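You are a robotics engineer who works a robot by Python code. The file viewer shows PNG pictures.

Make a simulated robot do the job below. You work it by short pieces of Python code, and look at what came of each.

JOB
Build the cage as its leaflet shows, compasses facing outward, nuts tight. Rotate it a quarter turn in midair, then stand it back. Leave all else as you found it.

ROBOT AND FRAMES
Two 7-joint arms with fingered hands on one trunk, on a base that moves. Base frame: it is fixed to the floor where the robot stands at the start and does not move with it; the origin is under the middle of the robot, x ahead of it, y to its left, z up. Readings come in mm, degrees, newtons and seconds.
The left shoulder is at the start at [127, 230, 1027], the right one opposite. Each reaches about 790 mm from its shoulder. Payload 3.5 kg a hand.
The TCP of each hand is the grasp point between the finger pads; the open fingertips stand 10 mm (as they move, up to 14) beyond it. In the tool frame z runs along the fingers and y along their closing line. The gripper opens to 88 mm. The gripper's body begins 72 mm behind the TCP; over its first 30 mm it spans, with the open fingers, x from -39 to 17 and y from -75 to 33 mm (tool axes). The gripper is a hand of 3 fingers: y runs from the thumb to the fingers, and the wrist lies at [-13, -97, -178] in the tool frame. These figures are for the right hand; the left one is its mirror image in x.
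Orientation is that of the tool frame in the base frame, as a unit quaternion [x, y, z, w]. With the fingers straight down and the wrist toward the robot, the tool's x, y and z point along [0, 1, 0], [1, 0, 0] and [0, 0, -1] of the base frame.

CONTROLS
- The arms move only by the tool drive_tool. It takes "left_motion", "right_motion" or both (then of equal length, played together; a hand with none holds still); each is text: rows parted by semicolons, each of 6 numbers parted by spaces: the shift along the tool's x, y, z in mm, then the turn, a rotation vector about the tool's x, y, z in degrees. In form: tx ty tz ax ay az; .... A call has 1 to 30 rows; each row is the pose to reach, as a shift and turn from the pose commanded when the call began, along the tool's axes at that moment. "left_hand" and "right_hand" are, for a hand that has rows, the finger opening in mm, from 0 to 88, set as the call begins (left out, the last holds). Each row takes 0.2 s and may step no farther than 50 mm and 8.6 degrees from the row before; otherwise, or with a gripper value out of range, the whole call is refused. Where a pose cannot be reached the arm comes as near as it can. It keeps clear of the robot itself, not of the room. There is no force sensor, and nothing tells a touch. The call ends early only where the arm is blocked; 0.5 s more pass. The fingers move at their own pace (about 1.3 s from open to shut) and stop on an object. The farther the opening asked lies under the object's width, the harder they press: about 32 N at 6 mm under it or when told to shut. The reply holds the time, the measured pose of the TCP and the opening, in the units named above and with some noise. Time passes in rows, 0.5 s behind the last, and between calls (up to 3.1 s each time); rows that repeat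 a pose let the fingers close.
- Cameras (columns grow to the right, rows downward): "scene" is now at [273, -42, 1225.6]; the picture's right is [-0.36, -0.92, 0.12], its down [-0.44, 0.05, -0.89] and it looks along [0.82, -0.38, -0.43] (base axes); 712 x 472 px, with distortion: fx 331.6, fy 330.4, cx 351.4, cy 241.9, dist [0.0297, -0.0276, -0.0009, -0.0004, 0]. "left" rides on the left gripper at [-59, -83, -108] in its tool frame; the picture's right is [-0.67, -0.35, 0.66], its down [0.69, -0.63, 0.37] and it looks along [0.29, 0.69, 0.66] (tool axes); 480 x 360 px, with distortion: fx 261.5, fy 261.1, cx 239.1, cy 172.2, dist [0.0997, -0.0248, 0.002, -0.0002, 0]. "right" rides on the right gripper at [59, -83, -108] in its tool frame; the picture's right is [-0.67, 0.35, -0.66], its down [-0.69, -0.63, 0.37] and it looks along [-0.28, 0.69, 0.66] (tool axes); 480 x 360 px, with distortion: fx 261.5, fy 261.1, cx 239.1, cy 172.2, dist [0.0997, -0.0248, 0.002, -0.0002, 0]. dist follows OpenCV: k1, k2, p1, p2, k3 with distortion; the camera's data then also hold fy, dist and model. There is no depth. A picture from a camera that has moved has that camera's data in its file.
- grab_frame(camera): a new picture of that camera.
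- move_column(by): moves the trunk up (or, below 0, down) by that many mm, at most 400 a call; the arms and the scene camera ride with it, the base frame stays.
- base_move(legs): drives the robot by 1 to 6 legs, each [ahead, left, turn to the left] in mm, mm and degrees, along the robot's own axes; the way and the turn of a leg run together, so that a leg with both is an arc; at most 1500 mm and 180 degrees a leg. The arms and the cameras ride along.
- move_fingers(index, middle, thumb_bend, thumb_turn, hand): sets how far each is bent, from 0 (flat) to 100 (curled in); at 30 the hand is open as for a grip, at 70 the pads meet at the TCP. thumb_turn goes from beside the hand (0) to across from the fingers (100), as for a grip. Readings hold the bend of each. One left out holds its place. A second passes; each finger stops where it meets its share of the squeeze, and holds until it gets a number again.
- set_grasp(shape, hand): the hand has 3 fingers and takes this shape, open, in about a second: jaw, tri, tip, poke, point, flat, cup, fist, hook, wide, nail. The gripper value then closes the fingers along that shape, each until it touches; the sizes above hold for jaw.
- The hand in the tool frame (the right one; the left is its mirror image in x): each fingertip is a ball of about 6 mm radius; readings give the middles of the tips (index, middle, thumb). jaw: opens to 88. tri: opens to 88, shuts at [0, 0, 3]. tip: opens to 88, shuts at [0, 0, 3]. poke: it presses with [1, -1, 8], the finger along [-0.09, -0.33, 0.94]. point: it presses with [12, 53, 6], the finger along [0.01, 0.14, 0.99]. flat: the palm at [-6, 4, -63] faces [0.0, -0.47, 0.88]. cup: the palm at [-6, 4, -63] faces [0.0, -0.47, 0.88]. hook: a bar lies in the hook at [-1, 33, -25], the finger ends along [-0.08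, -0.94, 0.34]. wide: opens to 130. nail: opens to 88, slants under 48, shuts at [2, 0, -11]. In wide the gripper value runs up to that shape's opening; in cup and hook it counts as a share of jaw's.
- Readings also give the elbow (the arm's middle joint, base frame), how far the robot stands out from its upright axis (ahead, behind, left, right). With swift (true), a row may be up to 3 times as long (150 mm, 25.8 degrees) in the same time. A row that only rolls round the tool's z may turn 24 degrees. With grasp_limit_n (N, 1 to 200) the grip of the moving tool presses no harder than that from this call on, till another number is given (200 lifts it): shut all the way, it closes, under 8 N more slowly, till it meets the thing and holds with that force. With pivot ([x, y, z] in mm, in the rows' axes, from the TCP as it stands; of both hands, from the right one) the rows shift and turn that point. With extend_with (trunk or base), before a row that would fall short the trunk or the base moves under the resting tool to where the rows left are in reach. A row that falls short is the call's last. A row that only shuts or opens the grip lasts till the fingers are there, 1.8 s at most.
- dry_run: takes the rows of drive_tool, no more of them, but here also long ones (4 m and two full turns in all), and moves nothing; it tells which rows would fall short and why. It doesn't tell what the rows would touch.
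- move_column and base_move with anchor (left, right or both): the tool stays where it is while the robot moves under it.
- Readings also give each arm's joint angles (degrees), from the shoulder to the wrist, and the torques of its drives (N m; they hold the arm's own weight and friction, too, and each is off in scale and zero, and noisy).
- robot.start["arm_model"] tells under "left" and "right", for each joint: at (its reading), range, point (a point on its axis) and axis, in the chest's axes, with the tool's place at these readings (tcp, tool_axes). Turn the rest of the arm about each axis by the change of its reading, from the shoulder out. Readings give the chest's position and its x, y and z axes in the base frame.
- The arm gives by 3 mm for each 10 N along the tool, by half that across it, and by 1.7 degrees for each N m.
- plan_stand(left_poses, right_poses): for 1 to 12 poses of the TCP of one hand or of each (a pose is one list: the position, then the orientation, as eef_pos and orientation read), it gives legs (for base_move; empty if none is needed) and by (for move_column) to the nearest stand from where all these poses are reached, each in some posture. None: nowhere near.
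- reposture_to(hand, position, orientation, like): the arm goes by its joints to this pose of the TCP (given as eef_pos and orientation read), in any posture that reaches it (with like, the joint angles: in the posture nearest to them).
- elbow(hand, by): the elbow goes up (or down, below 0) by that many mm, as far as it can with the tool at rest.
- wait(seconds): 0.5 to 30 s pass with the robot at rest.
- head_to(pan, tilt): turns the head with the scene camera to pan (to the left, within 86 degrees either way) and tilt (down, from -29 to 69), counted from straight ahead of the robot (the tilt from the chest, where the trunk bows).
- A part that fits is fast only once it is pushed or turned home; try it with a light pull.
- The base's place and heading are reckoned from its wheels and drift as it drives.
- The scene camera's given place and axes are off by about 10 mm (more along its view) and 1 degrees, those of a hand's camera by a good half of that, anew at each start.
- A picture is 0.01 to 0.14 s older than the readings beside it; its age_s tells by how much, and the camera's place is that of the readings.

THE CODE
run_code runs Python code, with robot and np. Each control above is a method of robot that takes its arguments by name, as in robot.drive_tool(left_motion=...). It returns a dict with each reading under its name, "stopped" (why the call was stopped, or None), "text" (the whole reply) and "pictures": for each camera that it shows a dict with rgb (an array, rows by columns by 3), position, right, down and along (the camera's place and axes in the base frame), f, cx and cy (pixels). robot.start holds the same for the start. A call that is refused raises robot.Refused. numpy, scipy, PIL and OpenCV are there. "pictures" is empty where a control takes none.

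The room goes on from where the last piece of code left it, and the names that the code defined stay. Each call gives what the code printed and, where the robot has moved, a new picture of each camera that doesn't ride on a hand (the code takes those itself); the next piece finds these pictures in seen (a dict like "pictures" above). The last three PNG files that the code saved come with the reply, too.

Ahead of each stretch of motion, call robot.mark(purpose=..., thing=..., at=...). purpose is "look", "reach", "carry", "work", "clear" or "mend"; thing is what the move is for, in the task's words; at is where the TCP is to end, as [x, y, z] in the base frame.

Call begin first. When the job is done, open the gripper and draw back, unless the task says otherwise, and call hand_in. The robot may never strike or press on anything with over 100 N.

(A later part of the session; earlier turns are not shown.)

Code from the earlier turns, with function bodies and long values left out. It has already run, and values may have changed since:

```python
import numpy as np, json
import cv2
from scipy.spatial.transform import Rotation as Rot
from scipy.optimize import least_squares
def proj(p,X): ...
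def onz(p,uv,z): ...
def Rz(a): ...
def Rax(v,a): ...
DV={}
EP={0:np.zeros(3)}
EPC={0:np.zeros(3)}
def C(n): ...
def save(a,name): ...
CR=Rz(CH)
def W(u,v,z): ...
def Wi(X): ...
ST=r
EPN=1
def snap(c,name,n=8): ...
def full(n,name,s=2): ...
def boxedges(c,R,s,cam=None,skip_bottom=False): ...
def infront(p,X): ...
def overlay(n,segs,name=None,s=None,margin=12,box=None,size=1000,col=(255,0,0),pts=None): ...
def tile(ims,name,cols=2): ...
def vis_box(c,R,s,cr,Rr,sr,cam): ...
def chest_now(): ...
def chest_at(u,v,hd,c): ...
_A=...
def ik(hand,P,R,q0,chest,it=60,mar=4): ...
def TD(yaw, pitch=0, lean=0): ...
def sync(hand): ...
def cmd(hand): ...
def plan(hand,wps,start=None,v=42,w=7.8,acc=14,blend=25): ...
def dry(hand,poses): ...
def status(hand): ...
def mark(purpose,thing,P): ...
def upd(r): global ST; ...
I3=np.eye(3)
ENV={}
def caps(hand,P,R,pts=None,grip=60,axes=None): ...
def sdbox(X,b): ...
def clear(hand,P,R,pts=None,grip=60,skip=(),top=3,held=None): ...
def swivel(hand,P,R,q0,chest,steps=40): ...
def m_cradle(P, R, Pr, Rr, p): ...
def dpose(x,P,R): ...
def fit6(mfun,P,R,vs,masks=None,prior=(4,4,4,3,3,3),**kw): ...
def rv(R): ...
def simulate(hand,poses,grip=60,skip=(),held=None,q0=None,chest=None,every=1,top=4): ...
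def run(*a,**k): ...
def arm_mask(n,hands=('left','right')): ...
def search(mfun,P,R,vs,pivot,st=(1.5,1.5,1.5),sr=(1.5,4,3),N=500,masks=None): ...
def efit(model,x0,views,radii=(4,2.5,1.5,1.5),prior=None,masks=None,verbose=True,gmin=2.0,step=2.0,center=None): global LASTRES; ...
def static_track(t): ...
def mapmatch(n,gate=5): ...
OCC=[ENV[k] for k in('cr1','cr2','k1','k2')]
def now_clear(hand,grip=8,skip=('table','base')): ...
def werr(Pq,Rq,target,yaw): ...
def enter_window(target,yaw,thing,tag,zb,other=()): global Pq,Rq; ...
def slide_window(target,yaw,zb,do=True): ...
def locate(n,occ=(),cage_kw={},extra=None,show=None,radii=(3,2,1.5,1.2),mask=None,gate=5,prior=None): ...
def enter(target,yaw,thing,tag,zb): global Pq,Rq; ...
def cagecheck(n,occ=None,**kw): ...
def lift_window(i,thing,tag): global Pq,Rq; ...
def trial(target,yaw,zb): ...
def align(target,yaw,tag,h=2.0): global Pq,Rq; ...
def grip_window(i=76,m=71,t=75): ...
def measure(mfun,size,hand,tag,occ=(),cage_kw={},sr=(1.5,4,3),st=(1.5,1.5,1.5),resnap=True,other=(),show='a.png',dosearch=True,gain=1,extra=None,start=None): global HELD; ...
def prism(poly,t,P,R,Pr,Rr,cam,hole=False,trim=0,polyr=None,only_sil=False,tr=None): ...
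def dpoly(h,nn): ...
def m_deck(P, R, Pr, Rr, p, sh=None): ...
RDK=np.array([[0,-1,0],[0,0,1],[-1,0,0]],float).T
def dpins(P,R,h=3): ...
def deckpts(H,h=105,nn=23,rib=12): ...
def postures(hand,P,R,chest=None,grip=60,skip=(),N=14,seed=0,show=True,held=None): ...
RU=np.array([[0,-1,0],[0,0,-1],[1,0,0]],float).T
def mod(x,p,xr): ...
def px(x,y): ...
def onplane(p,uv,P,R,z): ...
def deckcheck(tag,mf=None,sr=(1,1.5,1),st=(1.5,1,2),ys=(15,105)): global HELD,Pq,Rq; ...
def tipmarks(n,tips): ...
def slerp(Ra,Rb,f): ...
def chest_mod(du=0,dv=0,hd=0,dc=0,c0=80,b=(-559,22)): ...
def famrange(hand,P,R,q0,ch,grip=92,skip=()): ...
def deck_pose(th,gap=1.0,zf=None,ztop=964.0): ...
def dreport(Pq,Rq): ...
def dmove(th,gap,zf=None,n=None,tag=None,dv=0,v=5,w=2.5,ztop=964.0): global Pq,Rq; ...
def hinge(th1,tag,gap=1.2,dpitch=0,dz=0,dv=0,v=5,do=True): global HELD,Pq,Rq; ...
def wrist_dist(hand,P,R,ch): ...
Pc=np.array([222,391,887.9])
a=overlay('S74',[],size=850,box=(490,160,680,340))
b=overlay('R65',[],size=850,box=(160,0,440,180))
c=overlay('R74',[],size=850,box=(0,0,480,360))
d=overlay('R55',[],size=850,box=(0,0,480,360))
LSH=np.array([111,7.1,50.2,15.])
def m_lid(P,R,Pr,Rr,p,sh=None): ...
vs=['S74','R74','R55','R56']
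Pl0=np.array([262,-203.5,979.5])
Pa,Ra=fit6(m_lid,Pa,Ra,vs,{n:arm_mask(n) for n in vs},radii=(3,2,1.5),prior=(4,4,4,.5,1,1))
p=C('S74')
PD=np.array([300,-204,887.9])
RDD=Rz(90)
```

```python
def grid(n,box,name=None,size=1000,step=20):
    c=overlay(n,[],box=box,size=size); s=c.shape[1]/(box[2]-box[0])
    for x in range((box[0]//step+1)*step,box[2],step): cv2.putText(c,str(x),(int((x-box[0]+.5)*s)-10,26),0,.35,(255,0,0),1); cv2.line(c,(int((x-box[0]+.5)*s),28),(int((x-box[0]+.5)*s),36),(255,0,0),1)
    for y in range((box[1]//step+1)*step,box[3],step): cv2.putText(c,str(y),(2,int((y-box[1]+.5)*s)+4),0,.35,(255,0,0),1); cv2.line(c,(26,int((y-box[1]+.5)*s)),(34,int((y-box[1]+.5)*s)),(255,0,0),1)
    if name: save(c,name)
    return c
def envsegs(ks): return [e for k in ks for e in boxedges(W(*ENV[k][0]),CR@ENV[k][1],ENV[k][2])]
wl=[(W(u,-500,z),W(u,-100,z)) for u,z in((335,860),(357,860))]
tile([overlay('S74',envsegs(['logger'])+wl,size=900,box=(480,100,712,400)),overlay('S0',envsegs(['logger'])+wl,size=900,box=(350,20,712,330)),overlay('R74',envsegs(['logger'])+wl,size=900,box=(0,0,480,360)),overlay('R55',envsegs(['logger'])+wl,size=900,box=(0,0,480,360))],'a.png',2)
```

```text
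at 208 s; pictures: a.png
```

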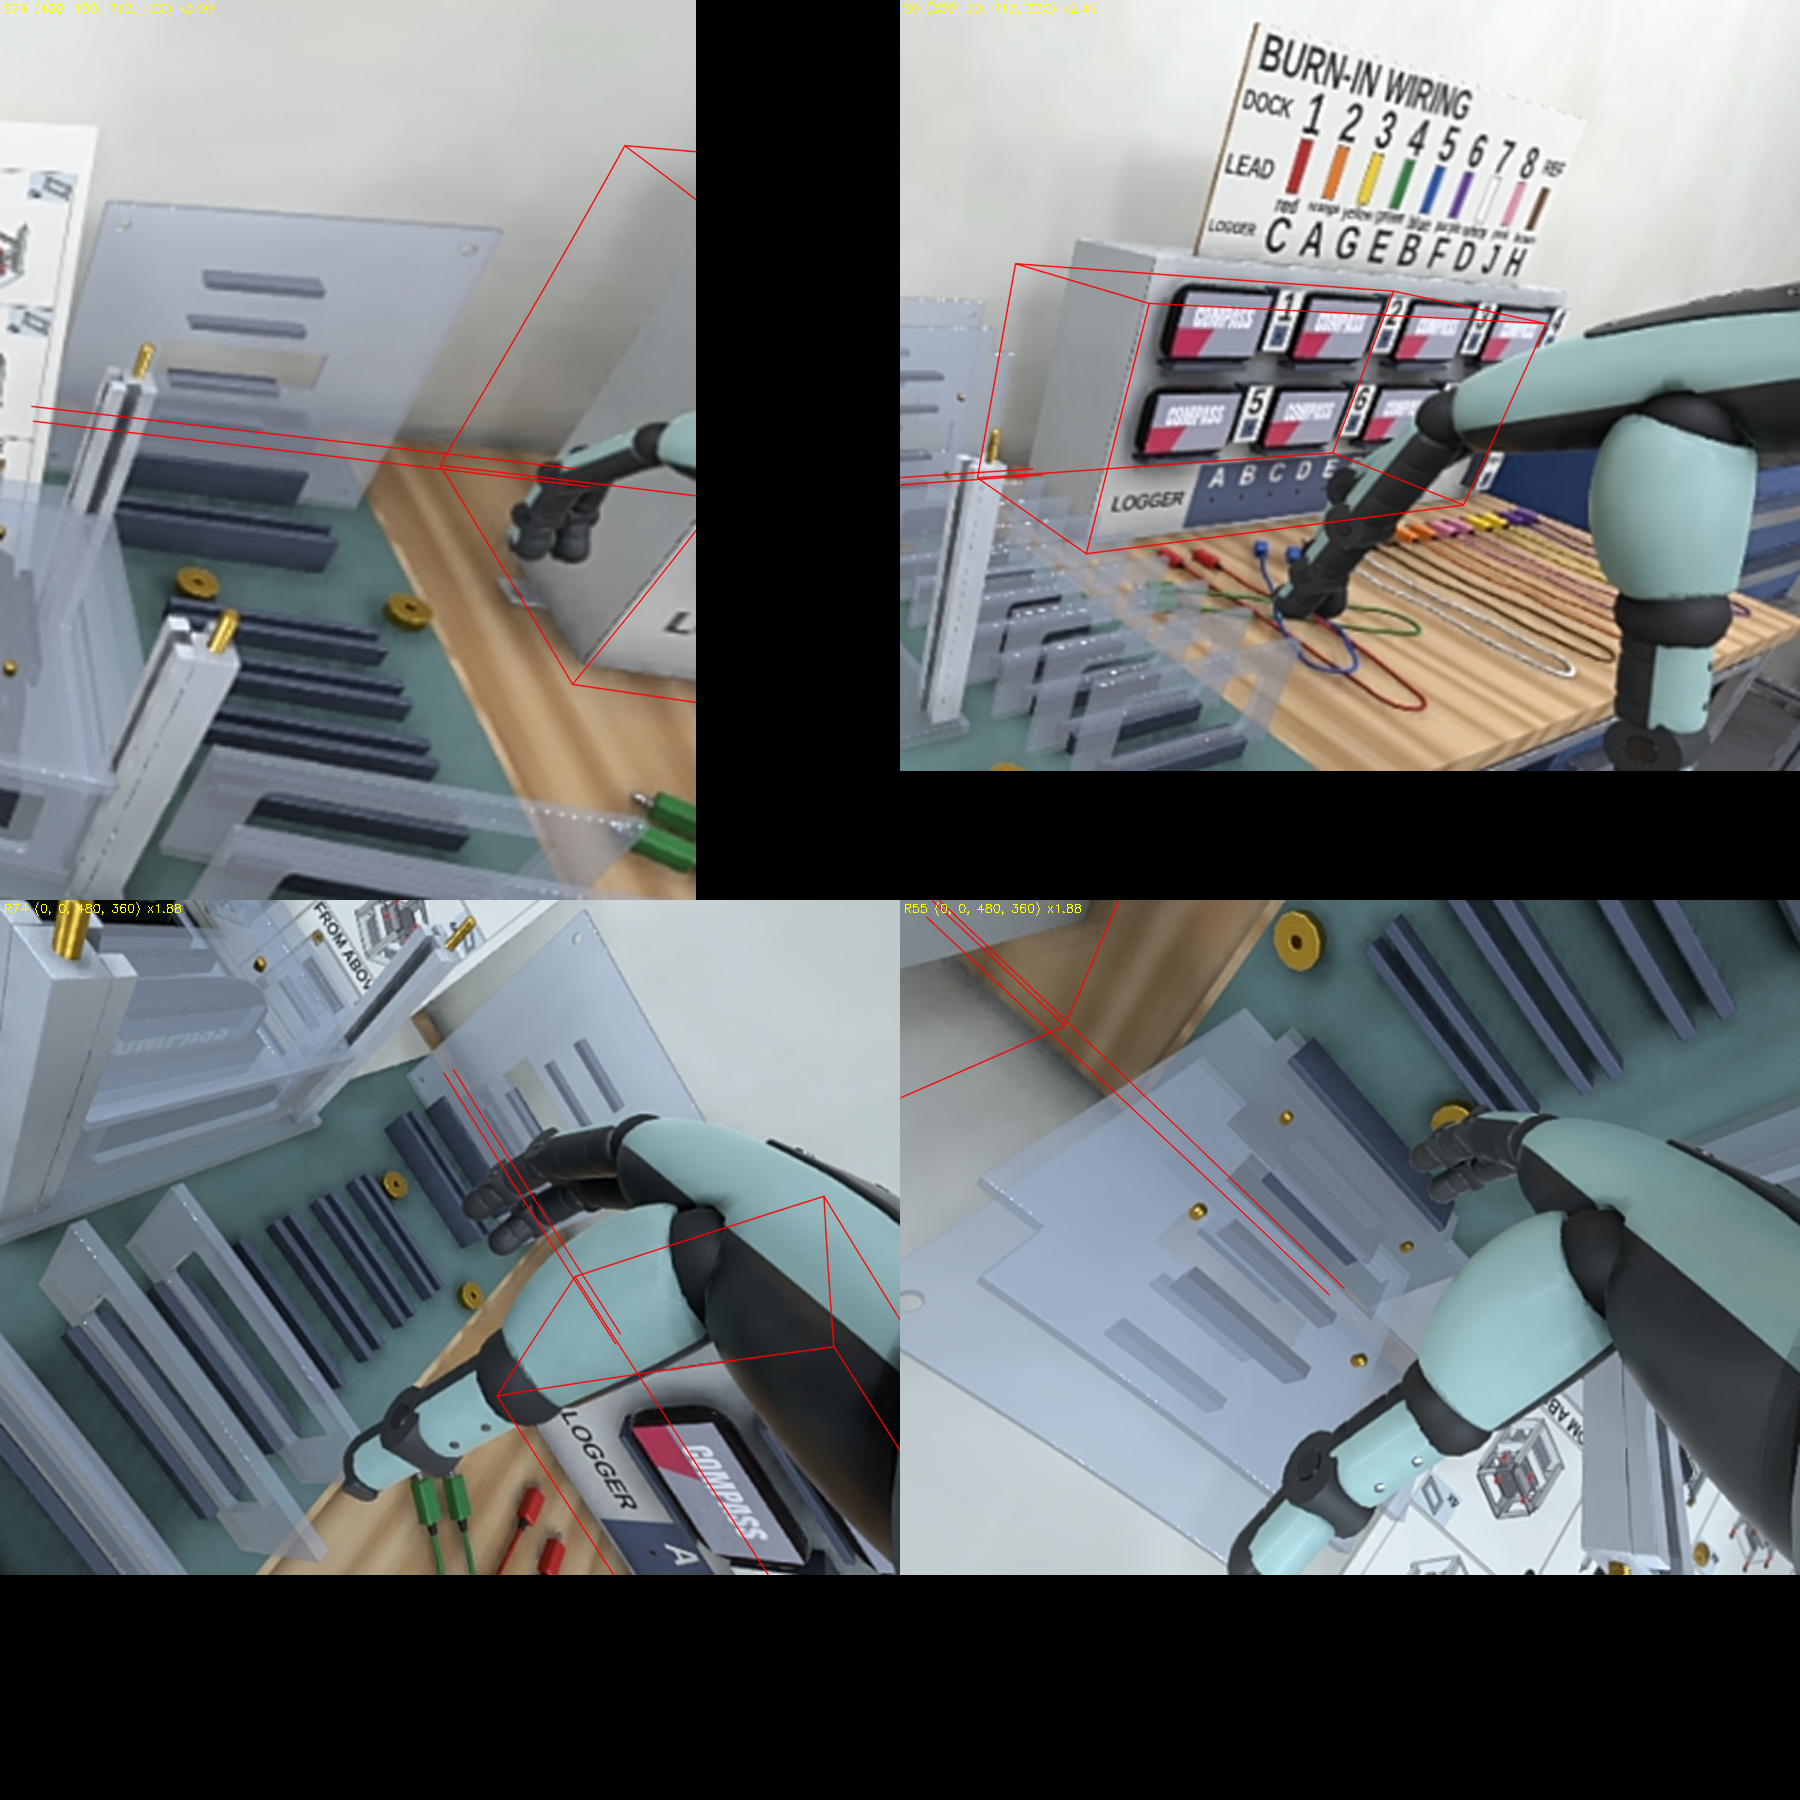

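```python
def rayof(n,uv):
    p=C(n); a=onz(p,np.array(uv,float),p['position'][2]-100); d=a-p['position']; d=d if infront(p,[a])[0] else -d; return p['position'],d/np.linalg.norm(d)
def tri2(*obs):
    A=np.zeros((3,3));b=np.zeros(3)
    for n,uv in obs:
        o,d=rayof(n,uv); M=np.eye(3)-np.outer(d,d); A+=M;b+=M@o
    X=np.linalg.solve(A,b); return Wi(X),[round(float(np.linalg.norm(proj(C(n),[X])[0]-uv)),1) for n,uv in obs]
s74=lambda x,y:((x+.5)/3-.5+480,(y+.5)/3-.5+100); s0=lambda x,y:((x-900+.5)/2.486-.5+350,(y+.5)/2.486-.5+20)
print('logger corner',tri2(('S74',s74(586,666)),('S0',s0(1099,541))))
p=C('S74')
for q in[(586,666),(512,565),(400,441),(530,452),(365,505)]: print(q,[np.round(Wi(onz(p,np.array(s74(*q)),z))) for z in(858,868.5)])
print('top',[np.round(Wi(onz(C('S0'),np.array(s0(*q)),z))) for q in[(1152,256),(1076,240)] for z in(1160,1170,1180)])
# racks: two rails each
def m_rack(x,u0):   # x: v centre, length, height, half gap, rail width, du
    return [(W(u0+x[5]+s*(x[3]+x[4]/2),x[0],868.5+x[2]/2),CR,(x[4],x[1],x[2])) for s in(-1,1)]
def racks_model(x,p,xr,us):
    return [e for u0 in us for b,br in zip(m_rack(x,u0),m_rack(xr,u0)) for e in vis_box(*b,*br,p['position'])]
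us=[-16.1+42*i for i in range(4)]; x0=np.array([-223,125,16,4,6,0.])
tile([overlay(n,racks_model(x0,C(n),x0,us)+racks_model(np.array([-204,150,27,4.5,6,0.]),C(n),np.array([-204,150,27,4.5,6,0.]),[190.5]),size=850,margin=25) for n in['R74','R57','R65','S74']],'a.png',2)
```

```text
logger corner (array([ 108.19, -395.69,  883.19]), [3.4, 2.0])
(586, 666) [array([ 140., -417.,  858.]), array([ 129., -407.,  869.])]
(512, 565) [array([ 231., -409.,  858.]), array([ 218., -400.,  869.])]
(400, 441) [array([ 370., -383.,  858.]), array([ 354., -374.,  869.])]
(530, 452) [array([ 376., -477.,  858.]), array([ 360., -466.,  869.])]
(365, 505) [array([ 278., -331.,  858.]), array([ 264., -323.,  869.])]
top [array([ 126., -396., 1160.]), array([  20., -293., 1170.]), array([ -87., -191., 1180.]), array([ 219., -382., 1160.]), array([  96., -281., 1170.]), array([ -28., -181., 1180.])]
at 208 s; pictures: a.png
```

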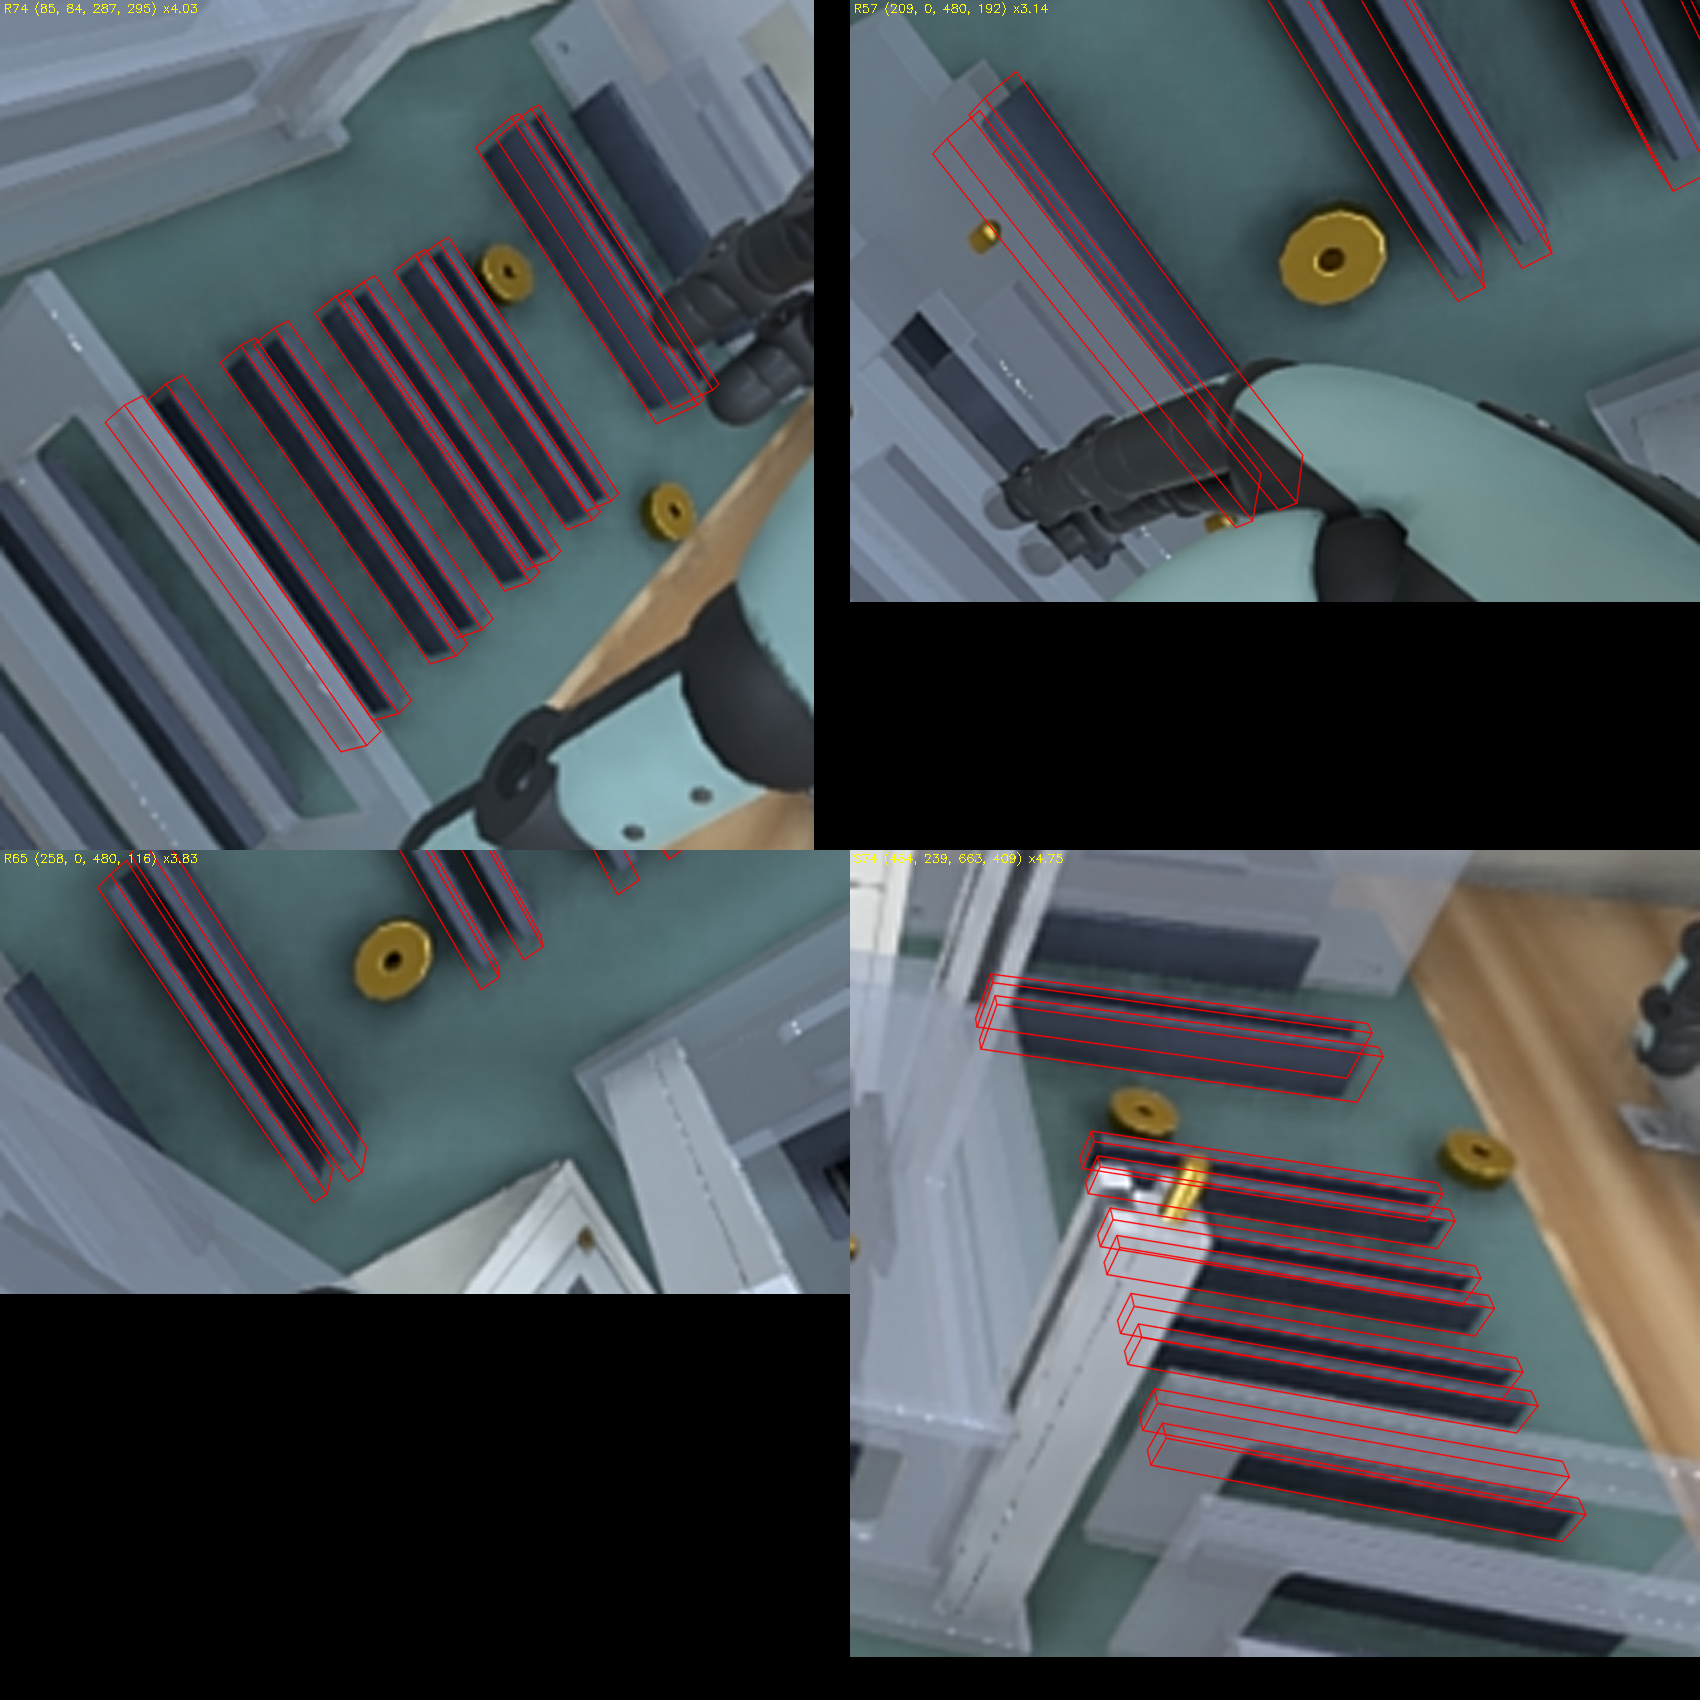

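```python
def BX(u0,u1,v0,v1,z0,z1): return (np.array([(u0+u1)/2,(v0+v1)/2,(z0+z1)/2]),I3,np.array([u1-u0,v1-v0,z1-z0],float))
ENV['logger']=BX(133,235,-1100,-410,858,1163); ENV['docks']=BX(100,135,-1100,-430,935,1145); ENV['sign']=BX(190,240,-1000,-520,1160,1420)
ENV['wall']=BX(358,460,-1500,1500,700,1700); ENV['table']=BX(-255,358,-1220,420,828,868.7)
ENV['racks']=BX(-27,121,-283,-163,868,884.5); ENV['rackD']=BX(180,201,-274,-134,868,895.5); ENV['rackL']=BX(254,276,-274,-134,868,895.5)
ENV['crD']=(np.array([308,-213,887.7]),Rz(90),np.array([146,34,38.])); ENV['lid']=(np.array([265,-204.5,979.]),I3,np.array([8,222,222.]))
ENV['prop']=BX(262,312,0,260,868,1130)
LS=np.array([222,222,7.]); PL0=np.array([264.5,-204.5,979.])
def lidpts(H):
    X=deckpts((np.zeros(3),I3),h=111,nn=0,rib=0); X=np.r_[X,[[x,y,-19.5] for x in np.linspace(-35,35,4) for y in(-59.5,-22,22,59.5)]]; return X@H[1].T+H[0]
LEAN=5
HL=(Rax([1,0,0],-LEAN)@np.array([-2,63,0.])+[0,0,-10.5],Rax([1,0,0],-LEAN)@RU.T@RDK); print([HL[0]+HL[1]@[0,y,0] for y in(15,111)])
def tcpH(H,P,R): Rt=R@H[1].T; return P-Rt@H[0],Rt
Pg,Rg=tcpH(HL,PL0,RDK); Ppk,Rpk=tcpH(HL,np.array([74,-224,903.7]),Rz(180)); print(Pg,Ppk)
def evalpath(hand,p,q0,ch,grip,held,skip=()):
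    q=np.array(q0,float); cl=[];er=[];mg=[]; rg=_A[hand][3]
    for P,R in p:
        q,e1,e2,pts=ik(hand,P,R,q,ch,it=8,mar=1); er.append(e1+3*e2); cl.append(clear(hand,P,R,pts,grip,skip,top=1,held=held)[0]); mg.append(min(np.minimum(q-rg[:,0],rg[:,1]-q)[[0,1,2,4,5,6]].min(),q[3]-15))
    return cl,np.array(er),np.array(mg),q
for c in(-35,20,70):
    ch=chest_at(-538,69,0,c); print('c',c)
    for nm,P,R,q0 in(('grip',Pg,Rg,[76,46,-38,80,62,-84,-115]),('park',Ppk,Rpk,[80,42,-39,81,128,-101,-9])):
        q,e1,e2,pts=ik('right',P,R,q0,ch); f=swivel('right',P,R,q,ch)
        print(' ',nm,round(e1,1),[(np.round(x[0]).astype(int).tolist(),round(x[1][3][2]),clear('right',P,R,x[1],100,('lid',),top=2)) for x in(f[len(f)//2],f[-1])])
```

```text
[array([ -2.  ,  47.82, -14.68]), array([ -2.  , -47.82,  -6.32])]
[ 274.96 -206.5  1042.92] [  72.   -287.92  893.24]
c -35
  grip 0.0 [([101, 58, -42, 73, 74, -81, -123], 994, [(-19, 'upper', 'win1'), (-14, 'upper', 'win2')]), ([154, 56, -144, 73, 110, -27, -125], 1175, [(60, 'wrist', 'studBR'), (67, 'wrist', 'postBR')])]
  park 0.0 [([87, 69, -30, 62, 157, -135, -19], 968, [(-7, 'upper', 'win1'), (-6, 'idx1', 'racks')]), ([96, 76, -53, 63, 161, -121, -32], 1004, [(-6, 'idx1', 'racks'), (10, 'idx1', 'table')])]
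c 20
  grip 0.0 [([94, 56, -50, 69, 69, -69, -124], 1042, [(34, 'upper', 'win1'), (36, 'upper', 'win2')]), ([140, 52, -142, 69, 99, -21, -117], 1205, [(60, 'wrist', 'studBR'), (67, 'wrist', 'postBR')])]
  park 0.0 [([79, 63, -33, 56, 147, -127, -32], 1007, [(-6, 'idx1', 'racks'), (10, 'idx1', 'table')]), ([93, 71, -68, 57, 160, -108, -48], 1061, [(-6, 'idx1', 'racks'), (10, 'idx1', 'table')])]
c 70
  grip 0.0 [([87, 50, -52, 63, 64, -59, -127], 1075, [(60, 'wrist', 'studBR'), (67, 'wrist', 'postBR')]), ([126, 47, -140, 63, 92, -16, -111], 1223, [(60, 'wrist', 'studBR'), (67, 'wrist', 'postBR')])]
  park 0.0 [([74, 54, -30, 45, 137, -124, -42], 1039, [(-6, 'idx1', 'racks'), (10, 'idx1', 'table')]), ([87, 62, -72, 46, 159, -104, -57], 1093, [(-6, 'idx1', 'racks'), (10, 'idx1', 'table')])]
at 208 s; pictures: none, as the robot has not moved
```

```python
ENV0=dict(ENV)
def reachrow(hand,P,R,ch,q0,grip,skip):
    q,e1,e2,pts=ik(hand,P,R,q0,ch,it=80)
    if e1>1 or e2>.5: return 'x %d'%wrist_dist(hand,P,R,ch)
    f=swivel(hand,P,R,q,ch); o=[]
    for x in(f[len(f)//2],f[-1]):
        cs=caps(hand,P,R,x[1],grip); d=min((sdbox(a+np.linspace(0,1,14)[:,None]*(b-a),B).min()-r,k) for nm,(a,b,r) in cs.items() if nm in('upper','elb','fore') for k,B in ENV.items() if k not in skip); o.append((round(d[0]),d[1]))
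    return 'q4=%d %s'%(q[3],o)
gD_=np.array([308,-213,896.]); gC=np.array([226,391,896.])
print(TD(0,0,20)[:,2],TD(0,0,-20)[:,2])
for b in((-558,24,0),(-538,24,0),(-538,69,0),(-538,24,12),(-538,69,-12)):
    for c in(-35,10,50):
        ch=chest_at(*b,c); print(b,c,'| D',[reachrow('right',gD_,TD(0,0,-l),ch,[100,40,-60,40,90,-70,60],46,('lid',)) for l in(15,25)],'| C',[reachrow('left',gC,TD(-90,pt),ch,[100,50,-30,40,114,-100,-80],46,()) for pt in(30,40)])
```

```text
[-0.34  0.   -0.94] [ 0.34  0.   -0.94]
(-558, 24, 0) -35 | D ["q4=26 [(-15, 'win1'), (25, 'win1')]", "q4=48 [(-33, 'win1'), (52, 'win1')]"] | C ['x 608', "q4=24 [(14, 'comp3'), (61, 'comp3')]"]
(-558, 24, 0) 10 | D ['x 601', "q4=34 [(2, 'win2'), (63, 'win1')]"] | C ['x 623', 'x 598']
(-558, 24, 0) 50 | D ['x 620', 'x 599'] | C ['x 639', 'x 616']
(-538, 24, 0) -35 | D ["q4=44 [(-21, 'postFR'), (50, 'win1')]", "q4=58 [(-42, 'win1'), (61, 'win1')]"] | C ['x 590', "q4=42 [(40, 'desk'), (81, 'comp3')]"]
(-538, 24, 0) 10 | D ["q4=30 [(14, 'postFR'), (65, 'win1')]", "q4=48 [(-10, 'win2'), (85, 'win1')]"] | C ['x 604', "q4=29 [(21, 'comp3'), (79, 'comp3')]"]
(-538, 24, 0) 50 | D ['x 600', "q4=33 [(11, 'postFR'), (86, 'win4')]"] | C ['x 621', 'x 597']
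(-538, 69, 0) -35 | D ["q4=42 [(-22, 'win1'), (46, 'win1')]", "q4=57 [(-55, 'postFR'), (60, 'win1')]"] | C ["q4=34 [(50, 'desk'), (81, 'comp3')]", "q4=52 [(-17, 'comp3'), (93, 'comp3')]"]
(-538, 69, 0) 10 | D ["q4=26 [(17, 'win1'), (56, 'win1')]", "q4=46 [(-41, 'postFR'), (83, 'win1')]"] | C ["q4=10 [(72, 'comp3'), (75, 'comp3')]", "q4=43 [(9, 'comp3'), (98, 'comp3')]"]
(-538, 69, 0) 50 | D ['x 603', "q4=30 [(-2, 'postFR'), (67, 'postFR')]"] | C ['x 605', "q4=28 [(96, 'desk'), (97, 'comp3')]"]
(-538, 24, 12) -35 | D ["q4=65 [(-33, 'win1'), (56, 'win1')]", "q4=76 [(-43, 'win1'), (56, 'win1')]"] | C ['x 628', 'x 601']
(-538, 24, 12) 10 | D ["q4=59 [(3, 'win3'), (92, 'win1')]", "q4=69 [(-10, 'win2'), (87, 'rackD')]"] | C ['x 644', 'x 619']
(-538, 24, 12) 50 | D ["q4=50 [(28, 'win3'), (92, 'postBR')]", "q4=61 [(-54, 'postFR'), (87, 'rackD')]"] | C ['x 662', 'x 638']
(-538, 69, -12) -35 | D ['x 616', "q4=11 [(-14, 'win1'), (-1, 'win1')]"] | C ["q4=53 [(-14, 'comp2'), (106, 'table')]", "q4=64 [(-22, 'comp2'), (113, 'table')]"]
(-538, 69, -12) 10 | D ['x 633', 'x 609'] | C ["q4=47 [(12, 'comp3'), (114, 'comp3')]", "q4=60 [(0, 'comp2'), (118, 'comp3')]"]
(-538, 69, -12) 50 | D ['x 651', 'x 630'] | C ["q4=37 [(96, 'desk'), (112, 'comp3')]", "q4=53 [(76, 'desk'), (116, 'comp3')]"]
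at 208 s; pictures: none, as the robot has not moved
```

```python
import time
HP=lidpts(HL); ch=chest_at(-538,69,0,15)
fam=swivel('right',Pg,Rg,ik('right',Pg,Rg,[94,56,-50,69,69,-69,-124],ch)[0],ch)
def lidpath(x,P0,R0,P1,R1,H,w=5.5):
    c0=P0+R0@H[0]; c1=P1+R1@H[0]; wps=[(P0+[0,0,36],R0,14,12)]
    for i,f in enumerate((.2,.5,.8)):
        R=Rot.from_rotvec(np.radians(x[6*i+3:6*i+6])).as_matrix()@slerp(R0,R1,f); c=(c0+[0,0,36])*(1-f)+(c1+[0,0,40])*f+x[6*i:6*i+3]; wps.append((c-R@H[0],R))
    return plan('right',wps+[(P1+[0,0,25],R1,15)],start=(P0,R0),blend=40,w=w,v=30,acc=6)
def cost(x,q0):
    p=lidpath(x,Pg,Rg,Ppk,Rpk,HL,w=8)[3:]; cl,er,mg,q=evalpath('right',p,q0,ch,100,HP,skip=('lid','rackL','table','base','crD','leaffoot','desk','deskback','comp2','comp3','crC','cr1','cr2','k1','k2','wL','wF','postFL','studFL','postBL','studBL','sign'))
    d=np.array([c[0] for c in cl]); return (np.maximum(25-d,0)**2).sum()/10+(er**2).sum()+(np.maximum(12-mg,0)**2).sum()/2+np.sum(x[[0,1,2,6,7,8,12,13,14]]**2)/3000+np.sum(x[[3,4,5,9,10,11,15,16,17]]**2)/200,cl,er,mg
for k in(len(fam)//2,len(fam)*2//3):
    q0=fam[k][0]; x=np.zeros(18); x[[1,7,13]]=[-25,-25,-10]; x[[2,8,14]]=[40,70,40]; t=time.time(); c,cl,er,mg=cost(x,q0); print(np.round(q0),round(fam[k][1][3][2]),round(c),time.time()-t,cl,np.round(er),np.round(mg))
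```

```text
[  94.   56.  -49.   70.   70.  -70. -124.] 1037 313 0.0920403003692627 [(25, 'held', 'leaflet'), (27, 'held', 'rackD'), (18, 'held', 'rackD'), (22, 'held', 'rackD'), (33, 'held', 'leaflet'), (21, 'held', 'leaflet'), (13, 'held', 'leaflet'), (10, 'held', 'leaflet'), (9, 'held', 'leaflet'), (9, 'held', 'leaflet'), (10, 'held', 'leaflet'), (12, 'held', 'leaflet'), (15, 'held', 'leaflet'), (14, 'held', 'deck'), (12, 'held', 'deck'), (11, 'held', 'postBR'), (10, 'held', 'postBR'), (10, 'held', 'postBR'), (10, 'held', 'postBR'), (10, 'held', 'postBR'), (10, 'held', 'postBR')] [0. 0. 0. 0. 0. 0. 0. 0. 0. 0. 0. 0. 0. 0. 0. 0. 0. 0. 0. 0. 0.] [49. 48. 44. 40. 36. 31. 25. 20. 18. 19. 20. 22. 24. 21. 19. 16. 14. 13. 11. 10. 10.]
[ 110.   62.  -80.   70.   78.  -55. -119.] 1100 692 0.10275793075561523 [(25, 'held', 'leaflet'), (27, 'held', 'rackD'), (18, 'held', 'rackD'), (22, 'held', 'rackD'), (33, 'held', 'leaflet'), (21, 'held', 'leaflet'), (13, 'held', 'leaflet'), (10, 'held', 'leaflet'), (9, 'held', 'leaflet'), (9, 'held', 'leaflet'), (10, 'held', 'leaflet'), (12, 'held', 'leaflet'), (15, 'held', 'leaflet'), (14, 'held', 'deck'), (12, 'held', 'deck'), (11, 'held', 'postBR'), (10, 'held', 'postBR'), (10, 'held', 'postBR'), (10, 'held', 'postBR'), (10, 'held', 'postBR'), (10, 'held', 'postBR')] [0. 0. 0. 0. 0. 0. 0. 0. 0. 0. 0. 0. 0. 0. 0. 0. 0. 0. 0. 0. 0.] [51. 49. 45. 40. 36. 31. 26. 21. 18. 19. 17. 12.  8.  6.  4.  3.  1.  1.  1.  1.  1.]
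at 208 s; pictures: none, as the robot has not moved
```

```python
print(EP,EPC,EPN)
mark('reach','lid',Pg)
r=robot.base_move(legs=[[18,45,0]]); upd(r); print(r['stopped'],ST['robot x, y, heading'])
EPN=2; EP[2]=EP[1].copy(); EPC[2]=EPC[1].copy()
r=robot.move_column(by=-130,anchor='both'); upd(r); print(r['stopped']); sync('left'); sync('right'); status('left'); status('right'); print(chest_now()[0],now_clear('right'),now_clear('left'))
snap('scene','S75'); snap('left','L75'); snap('right','R75')
```

```text
{0: array([0., 0., 0.]), 1: array([-1.63,  3.08,  0.12])} {0: array([0., 0., 0.]), 1: array([ 207.8, -198.8,    0. ])} 1
None [220.2, -153.5, 6.6]
None
left cmd [ 125.75  442.53 1008.86] meas-cmd [-0.24 -0.53  1.94] [-0.02 -0.01  0.12]
right cmd [ -55.97 -189.9  1085.  ] meas-cmd [-1.25 -0.27  0.8 ] [ 0.11 -0.   -0.06]
t=212.4 left at [ 125.45  442.03 1010.8 ] meas-cmd [-0.3  -0.5   1.94] [-0.02 -0.    0.12] grip 46.4 q [  79.   73.  -23.   66.  137. -100.  -58.] elbow [-225.  535. 1032.]
t=212.4 right at [ -57.25 -190.02 1085.8 ] meas-cmd [-1.27 -0.12  0.8 ] [ 0.11 -0.02 -0.06] grip 76.3 q [  92.   88.  -26.  116.  134. -116.   78.] elbow [-279. -425. 1102.]
[-475.4    68.96 1026.3 ] [(83, 'idx1', 'postFR'), (89, 'idx1', 'studFR'), (120, 'thumb1', 'win4')] [(92, 'upper', 'desk'), (98, 'idx1', 'crC'), (102, 'mid1', 'leaflet')]
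at 212 s; pictures: scene
```

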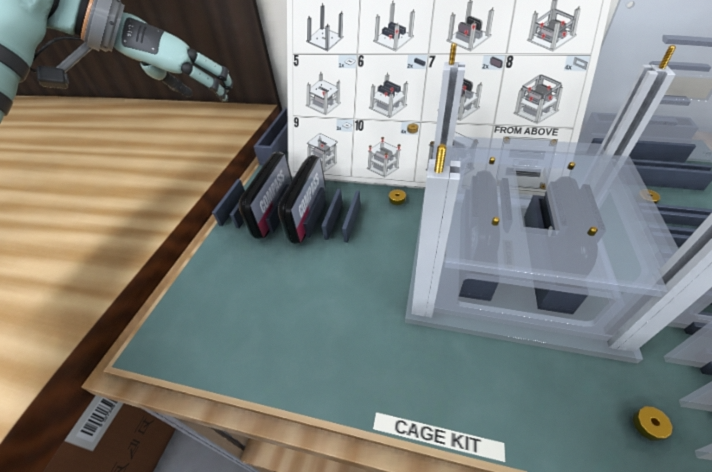

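```python
mark('look','lid',cmd('right')[0])
upd(robot.head_to(pan=-8,tilt=14)); snap('scene','S76')
def reloc(vs,gates=(14,5,3)):
    for v in vs: DV[v]=np.zeros(6)
    for g in gates:
        M={v:mapmatch(v,g) for v in vs}
        def res(e):
            EP[EPN]=e; return np.concatenate([(proj(C(v),M[v][0])-M[v][1]).ravel() for v in vs if len(M[v][0])])
        s=least_squares(res,EP[EPN].copy(),loss='cauchy',f_scale=max(g/5,.5),diff_step=None,x_scale=[1,1,.1]); EP[EPN]=s.x; print(g,s.x,[len(M[v][0]) for v in vs],np.median(np.abs(s.fun)).round(2))
reloc(['S75','S76'])
OCC2=OCC+[ENV['deck']]
for v in['S75','S76','L75','R75']: locate(v,OCC,{})
print(cmd('right')[0],cmd('left')[0],chest_now()[0]); full('S76','a.png',1.6)
```

```text
14 [-1.63  2.85  0.13] [224, 329] 0.18
5 [-1.62  2.88  0.13] [222, 329] 0.18
3 [-1.64  2.89  0.13] [222, 329] 0.18
locate S75 [-0.24 -0.03 -0.12 -0.01  0.02 -0.04] map pts 222 {'S75': (1562, 0.18)}
locate S76 [-0.4  -0.04 -0.43 -0.01  0.06 -0.03] map pts 329 {'S76': (1918, 0.18)}
locate L75 [ 0.2   0.21  0.34 -0.06  0.07  0.02] map pts 19 {'L75': (211, 0.21)}
locate R75 [ 0.79 -0.41  0.48  0.09  0.06 -0.01] map pts 55 {'R75': (727, 0.16)}
[ -55.99 -190.03 1085.  ] [ 125.66  442.42 1008.86] [-475.15   68.74 1026.3 ]
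at 214 s; pictures: scene, a.png
```

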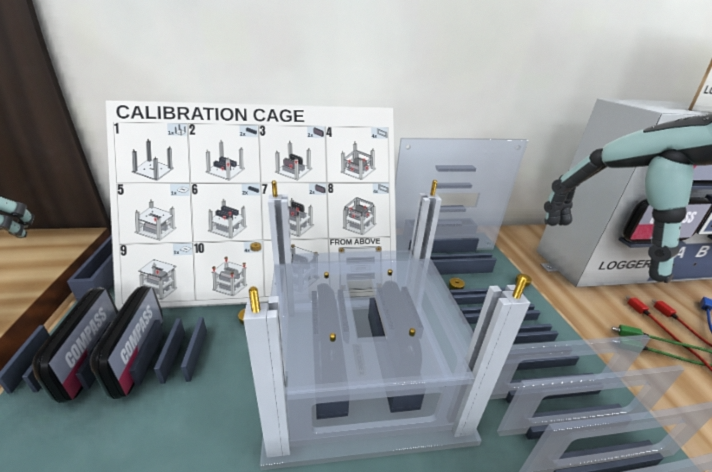

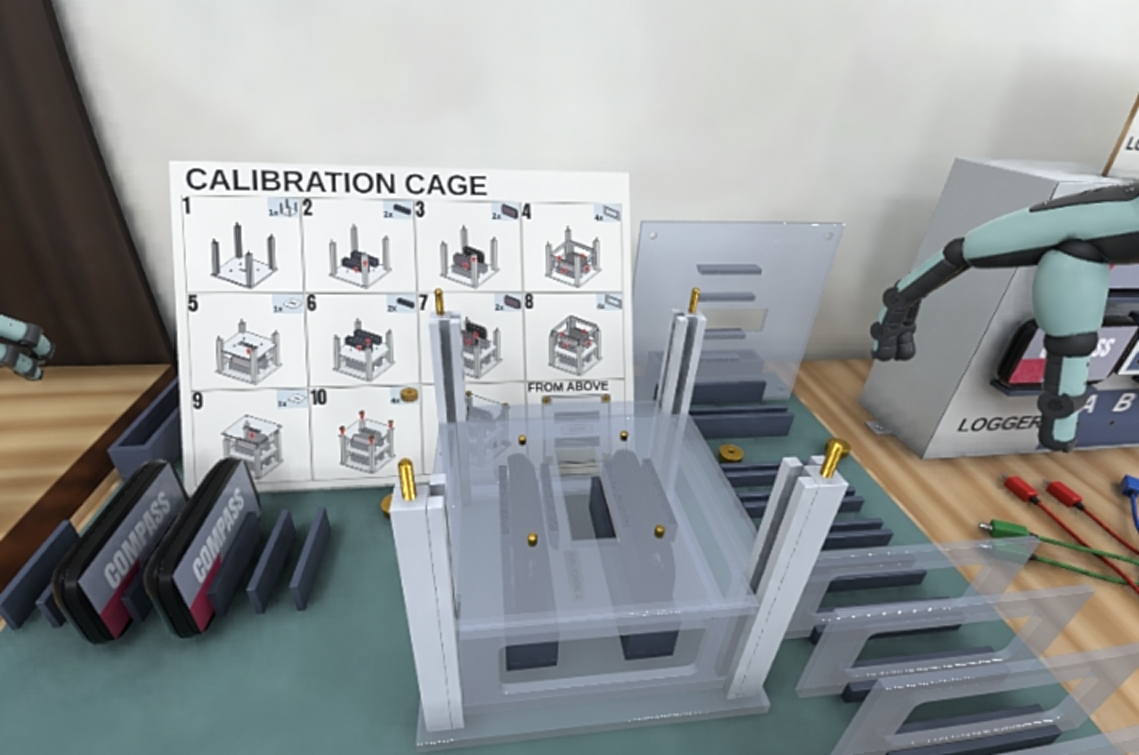

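```python
Pa,Ra=fit6(m_lid,PL0,RDK,['S76','S74','R75'],{n:arm_mask(n) for n in['S76','S74','R75']},radii=(3,2,1.5),prior=(4,4,4,.3,.5,.5)); print(Pa,rv(Ra@RDK.T))
ch=chest_now(); P0,R0=cmd('right'); Ppre=Pg+[-75,0,5]
Rv=Rax([0,1,0],-45)@TD(75); print(Rv[:,2])
p=plan('right',[([70,-225,1060],Rv),(Ppre,Rg)],blend=40); q=simulate('right',p,110,top=6); print(dry('right',p))
q=np.array(ST['right_joint angles'])
for P,R in p[::3]:
    q,e1,e2,pts=ik('right',P,R,q,ch,it=15,mar=2); print(np.round(q),round(e1,1),np.round(pts[3]))
```

```text
fit [-3.14  1.28  1.33  0.44  0.74  0.09] +- [0.27 0.1  0.14 0.06 0.14 0.11] {'S76': (387, 0.34), 'S74': (313, 0.53), 'R75': (174, 0.27)}
[ 261.36 -203.22  980.33] [0.44 0.74 0.09]
[ 0.71  0.   -0.71]
sim 27 rows, ik err 0.0 q [  75.   48.  -14.   93.   64.  -99. -119.] elbow [-170. -320.  948.] [(-53, 'upper', 'win1', 23), (-39, 'elb', 'win2', 24), (-15, 'elb', 'win3', 25), (9, 'elb', 'win4', 26), (26, 'upper', 'table', 10), (35, 'mid0', 'postBR', 14)]
dry right 27 every row is in reach
True
[  91.   89.  -27.  115.  131. -112.   73.] 0.0 [-282. -426. 1101.]
[  79.   86.  -17.  115.  120. -101.   47.] 0.0 [-279. -431. 1072.]
[ 67.  79.  -6. 111. 112. -92.  15.] 0.0 [-269. -429. 1026.]
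[ 62.  69.   2. 104. 112. -89. -19.] 0.0 [-250. -413.  979.]
[ 68.  65.  -3.  98. 111. -94. -40.] 0.0 [-227. -396.  981.]
[ 74.  63. -10.  96. 105. -99. -55.] 0.0 [-208. -381.  992.]
[  78.   61.  -16.   95.   96. -102.  -71.] 0.0 [-194. -366.  995.]
[  79.   58.  -21.   95.   85. -100.  -90.] 0.0 [-184. -355.  991.]
[  79.   57.  -25.   94.   72.  -94. -109.] 0.0 [-181. -349.  985.]
at 214 s; pictures: scene
```

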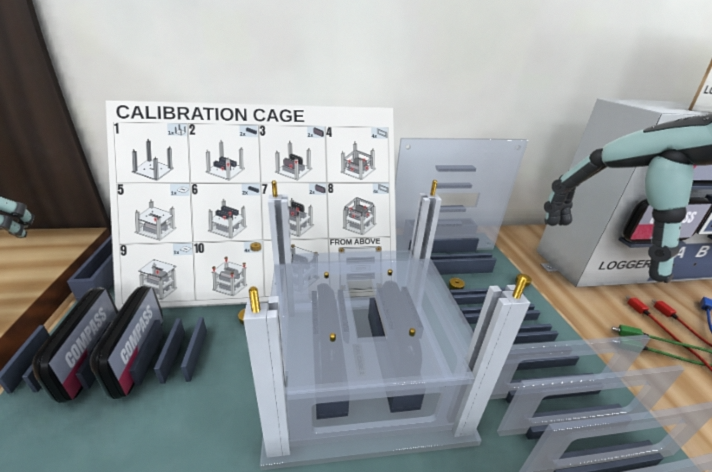

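```python
f=swivel('right',P0,R0,ST['right_joint angles'],ch)
for x in f[len(f)//2::3]:
    print('start',np.round(x[0]),np.round(x[1][3])); q=simulate('right',p,110,top=3,q0=x[0]); q=simulate('right',plan('right',[(Pg,Rg)],start=p[-1]),110,top=3,q0=q,skip=('lid',))
```

```text
start [ 104.   94.  -44.  116.  132. -104.   70.] [-303. -428. 1128.]
sim 27 rows, ik err 0.0 q [  86.   66.  -43.   93.   72.  -81. -110.] elbow [-192. -368. 1030.] [(35, 'mid0', 'postBR', 14), (35, 'upper', 'win1', 26), (40, 'mid0', 'studBR', 14)]
sim 4 rows, ik err 0.0 q [  92.   54.  -45.   69.   68.  -72. -125.] elbow [-154. -314. 1029.] [(21, 'upper', 'win1', 2), (22, 'upper', 'win2', 3), (37, 'elb', 'win3', 3)]
start [118.  97. -61. 117. 131. -97.  67.] [-318. -427. 1146.]
sim 27 rows, ik err 0.0 q [  99.   72.  -64.   94.   74.  -70. -106.] elbow [-204. -374. 1080.] [(35, 'mid0', 'postBR', 14), (40, 'mid0', 'studBR', 14), (41, 'idx0', 'postBR', 12)]
sim 4 rows, ik err 0.0 q [ 101.   60.  -64.   70.   74.  -62. -121.] elbow [-162. -323. 1069.] [(57, 'upper', 'win1', 3), (60, 'wrist', 'studBR', 3), (64, 'idx0', 'crD', 3)]
start [133.  98. -79. 117. 130. -92.  64.] [-329. -425. 1160.]
sim 27 rows, ik err 0.0 q [ 112.   75.  -82.   94.   75.  -61. -103.] elbow [-212. -370. 1118.] [(35, 'mid0', 'postBR', 14), (40, 'mid0', 'studBR', 14), (41, 'idx0', 'postBR', 12)]
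sim 4 rows, ik err 0.0 q [ 111.   62.  -82.   70.   79.  -54. -119.] elbow [-168. -321. 1103.] [(60, 'wrist', 'studBR', 3), (64, 'idx0', 'crD', 3), (65, 'neck', 'studBR', 1)]
start [149.  98. -97. 117. 129. -88.  61.] [-339. -422. 1173.]
sim 27 rows, ik err 0.0 q [ 124.   75.  -99.   94.   75.  -54. -101.] elbow [-218. -361. 1150.] [(35, 'mid0', 'postBR', 14), (40, 'mid0', 'studBR', 14), (41, 'idx0', 'postBR', 12)]
sim 4 rows, ik err 0.0 q [ 120.   62.  -98.   70.   83.  -46. -117.] elbow [-172. -313. 1133.] [(60, 'wrist', 'studBR', 3), (64, 'idx0', 'crD', 3), (65, 'neck', 'studBR', 1)]
start [ 164.   97. -115.  117.  129.  -84.   59.] [-349. -418. 1187.]
sim 27 rows, ik err 0.0 q [ 134.   73. -114.   94.   75.  -46.  -98.] elbow [-223. -348. 1178.] [(35, 'mid0', 'postBR', 14), (40, 'mid0', 'studBR', 14), (41, 'idx0', 'postBR', 12)]
sim 4 rows, ik err 0.0 q [ 127.   60. -113.   70.   87.  -38. -116.] elbow [-176. -300. 1158.] [(60, 'wrist', 'studBR', 3), (64, 'idx0', 'crD', 3), (65, 'neck', 'studBR', 1)]
at 214 s; pictures: none, as the robot has not moved
```

```python
mark('reach','lid',Pg)
upd(robot.elbow(hand='right',by=46)); upd(robot.set_grasp(shape='wide',hand='right')); sync('right'); status('right')
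p=plan('right',[([70,-228,1060],Rv),(Ppre,Rg)],blend=40); q=simulate('right',p,120,top=4); assert dry('right',p)
run(right=p[:15],rg=114); c=now_clear('right'); print(c); q=simulate('right',p[15:],120,top=4); assert c[0][0]>15
run(right=p[15:]); print(now_clear('right'),ST['right_fingertips'])
n='R77'; snap('right',n); snap('scene','S77')
Pa,Ra=search(m_lid,PL0,RDK,[n],PL0,st=(2.5,2,2),sr=(.3,.7,.5),N=500); Pa,Ra=fit6(m_lid,Pa,Ra,[n],radii=(2,1.5,1.2)); print(Pa,rv(Ra@RDK.T))
def mod(x,p,xr): return m_lid(*dpose(x,Pa,Ra),*dpose(xr,Pa,Ra),p,sh=LSH+x[6:10])
x=efit(mod,np.zeros(10),[n],radii=(2,1.5,1.2),masks={n:arm_mask(n)},prior=[3,3,3,1,1,1,.05,2,2,1]); Pb,Rb=dpose(x,Pa,Ra); print(Pb,rv(Rb@RDK.T),LSH+x[6:])
overlay(n,m_lid(Pb,Rb,Pb,Rb,C(n),sh=LSH+x[6:])+m_cradle(ENV['crD'][0],Rz(90),ENV['crD'][0],Rz(90),C(n)),'a.png',size=1100,box=(0,0,400,360));
```

```text
right cmd [ -54.68 -189.37 1086.9 ] meas-cmd [-1.67  0.51 -1.9 ] [ 0.11  0.   -0.07]
t=215.8 right at [ -56.28 -188.66 1085.  ] meas-cmd [-1.6   0.71 -1.9 ] [ 0.11 -0.01 -0.07] grip 122.5 q [ 117.   97.  -58.  117.  132. -100.   68.] elbow [-316. -428. 1141.]
sim 27 rows, ik err 0.0 q [  97.   72.  -60.   94.   74.  -72. -107.] elbow [-201. -374. 1070.] [(33, 'mid0', 'postBR', 14), (37, 'mid0', 'studBR', 14), (38, 'idx0', 'postBR', 12), (46, 'idx1', 'lid', 26)]
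dry right 27 every row is in reach
t=219.3 right at [ 106.11 -222.95 1055.3 ] meas-cmd [-0.27 -0.97 -1.32] [0.08 0.18 0.23] grip 113.3 q [ 95.  88. -52.  99. 119. -64. -62.] elbow [-273. -423. 1097.]
[(86, 'mid0', 'postBR'), (89, 'mid0', 'studBR'), (121, 'idx0', 'deck')]
sim 12 rows, ik err 0.0 q [  98.   72.  -61.   94.   74.  -72. -106.] elbow [-201. -376. 1072.] [(33, 'mid0', 'postBR', 0), (39, 'mid0', 'studBR', 0), (46, 'idx1', 'lid', 11), (49, 'mid1', 'lid', 10)]
t=222.1 right at [ 200.08 -206.72 1046.5 ] meas-cmd [ 0.12 -0.22 -1.42] [0.16 0.17 0.24] grip 113.3 q [  97.   72.  -60.   96.   74.  -72. -106.] elbow [-204. -377. 1073.]
[(51, 'idx1', 'lid'), (68, 'neck', 'postBR'), (69, 'neck', 'studBR')] [[4.6, 63.2, -6.4], [-9.1, 62.2, -4.0], [-0.3, -63.0, -6.9]]
search [-4.41  1.    0.14 -0.07 -0.27 -0.03] 0.702
fit [-0.47  0.16  0.2   0.17  0.23  0.08] +- [0.09 0.08 0.06 0.04 0.11 0.15] {'R77': (547, 0.07)}
[ 259.62 -203.35  979.34] [ 0.1  -0.04  0.05]
fit [ 0.17 -0.1  -0.11  0.05  0.2   0.24 -0.    0.33 -0.07  0.06] +- [0.14 0.11 0.1  0.04 0.14 0.2  0.05 0.16 0.16 0.08] {'R77': (545, 0.06)}
[ 259.79 -203.45  979.23] [0.15 0.16 0.29] [111.     7.43  50.13  15.06]
at 222 s; pictures: scene, a.png
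```

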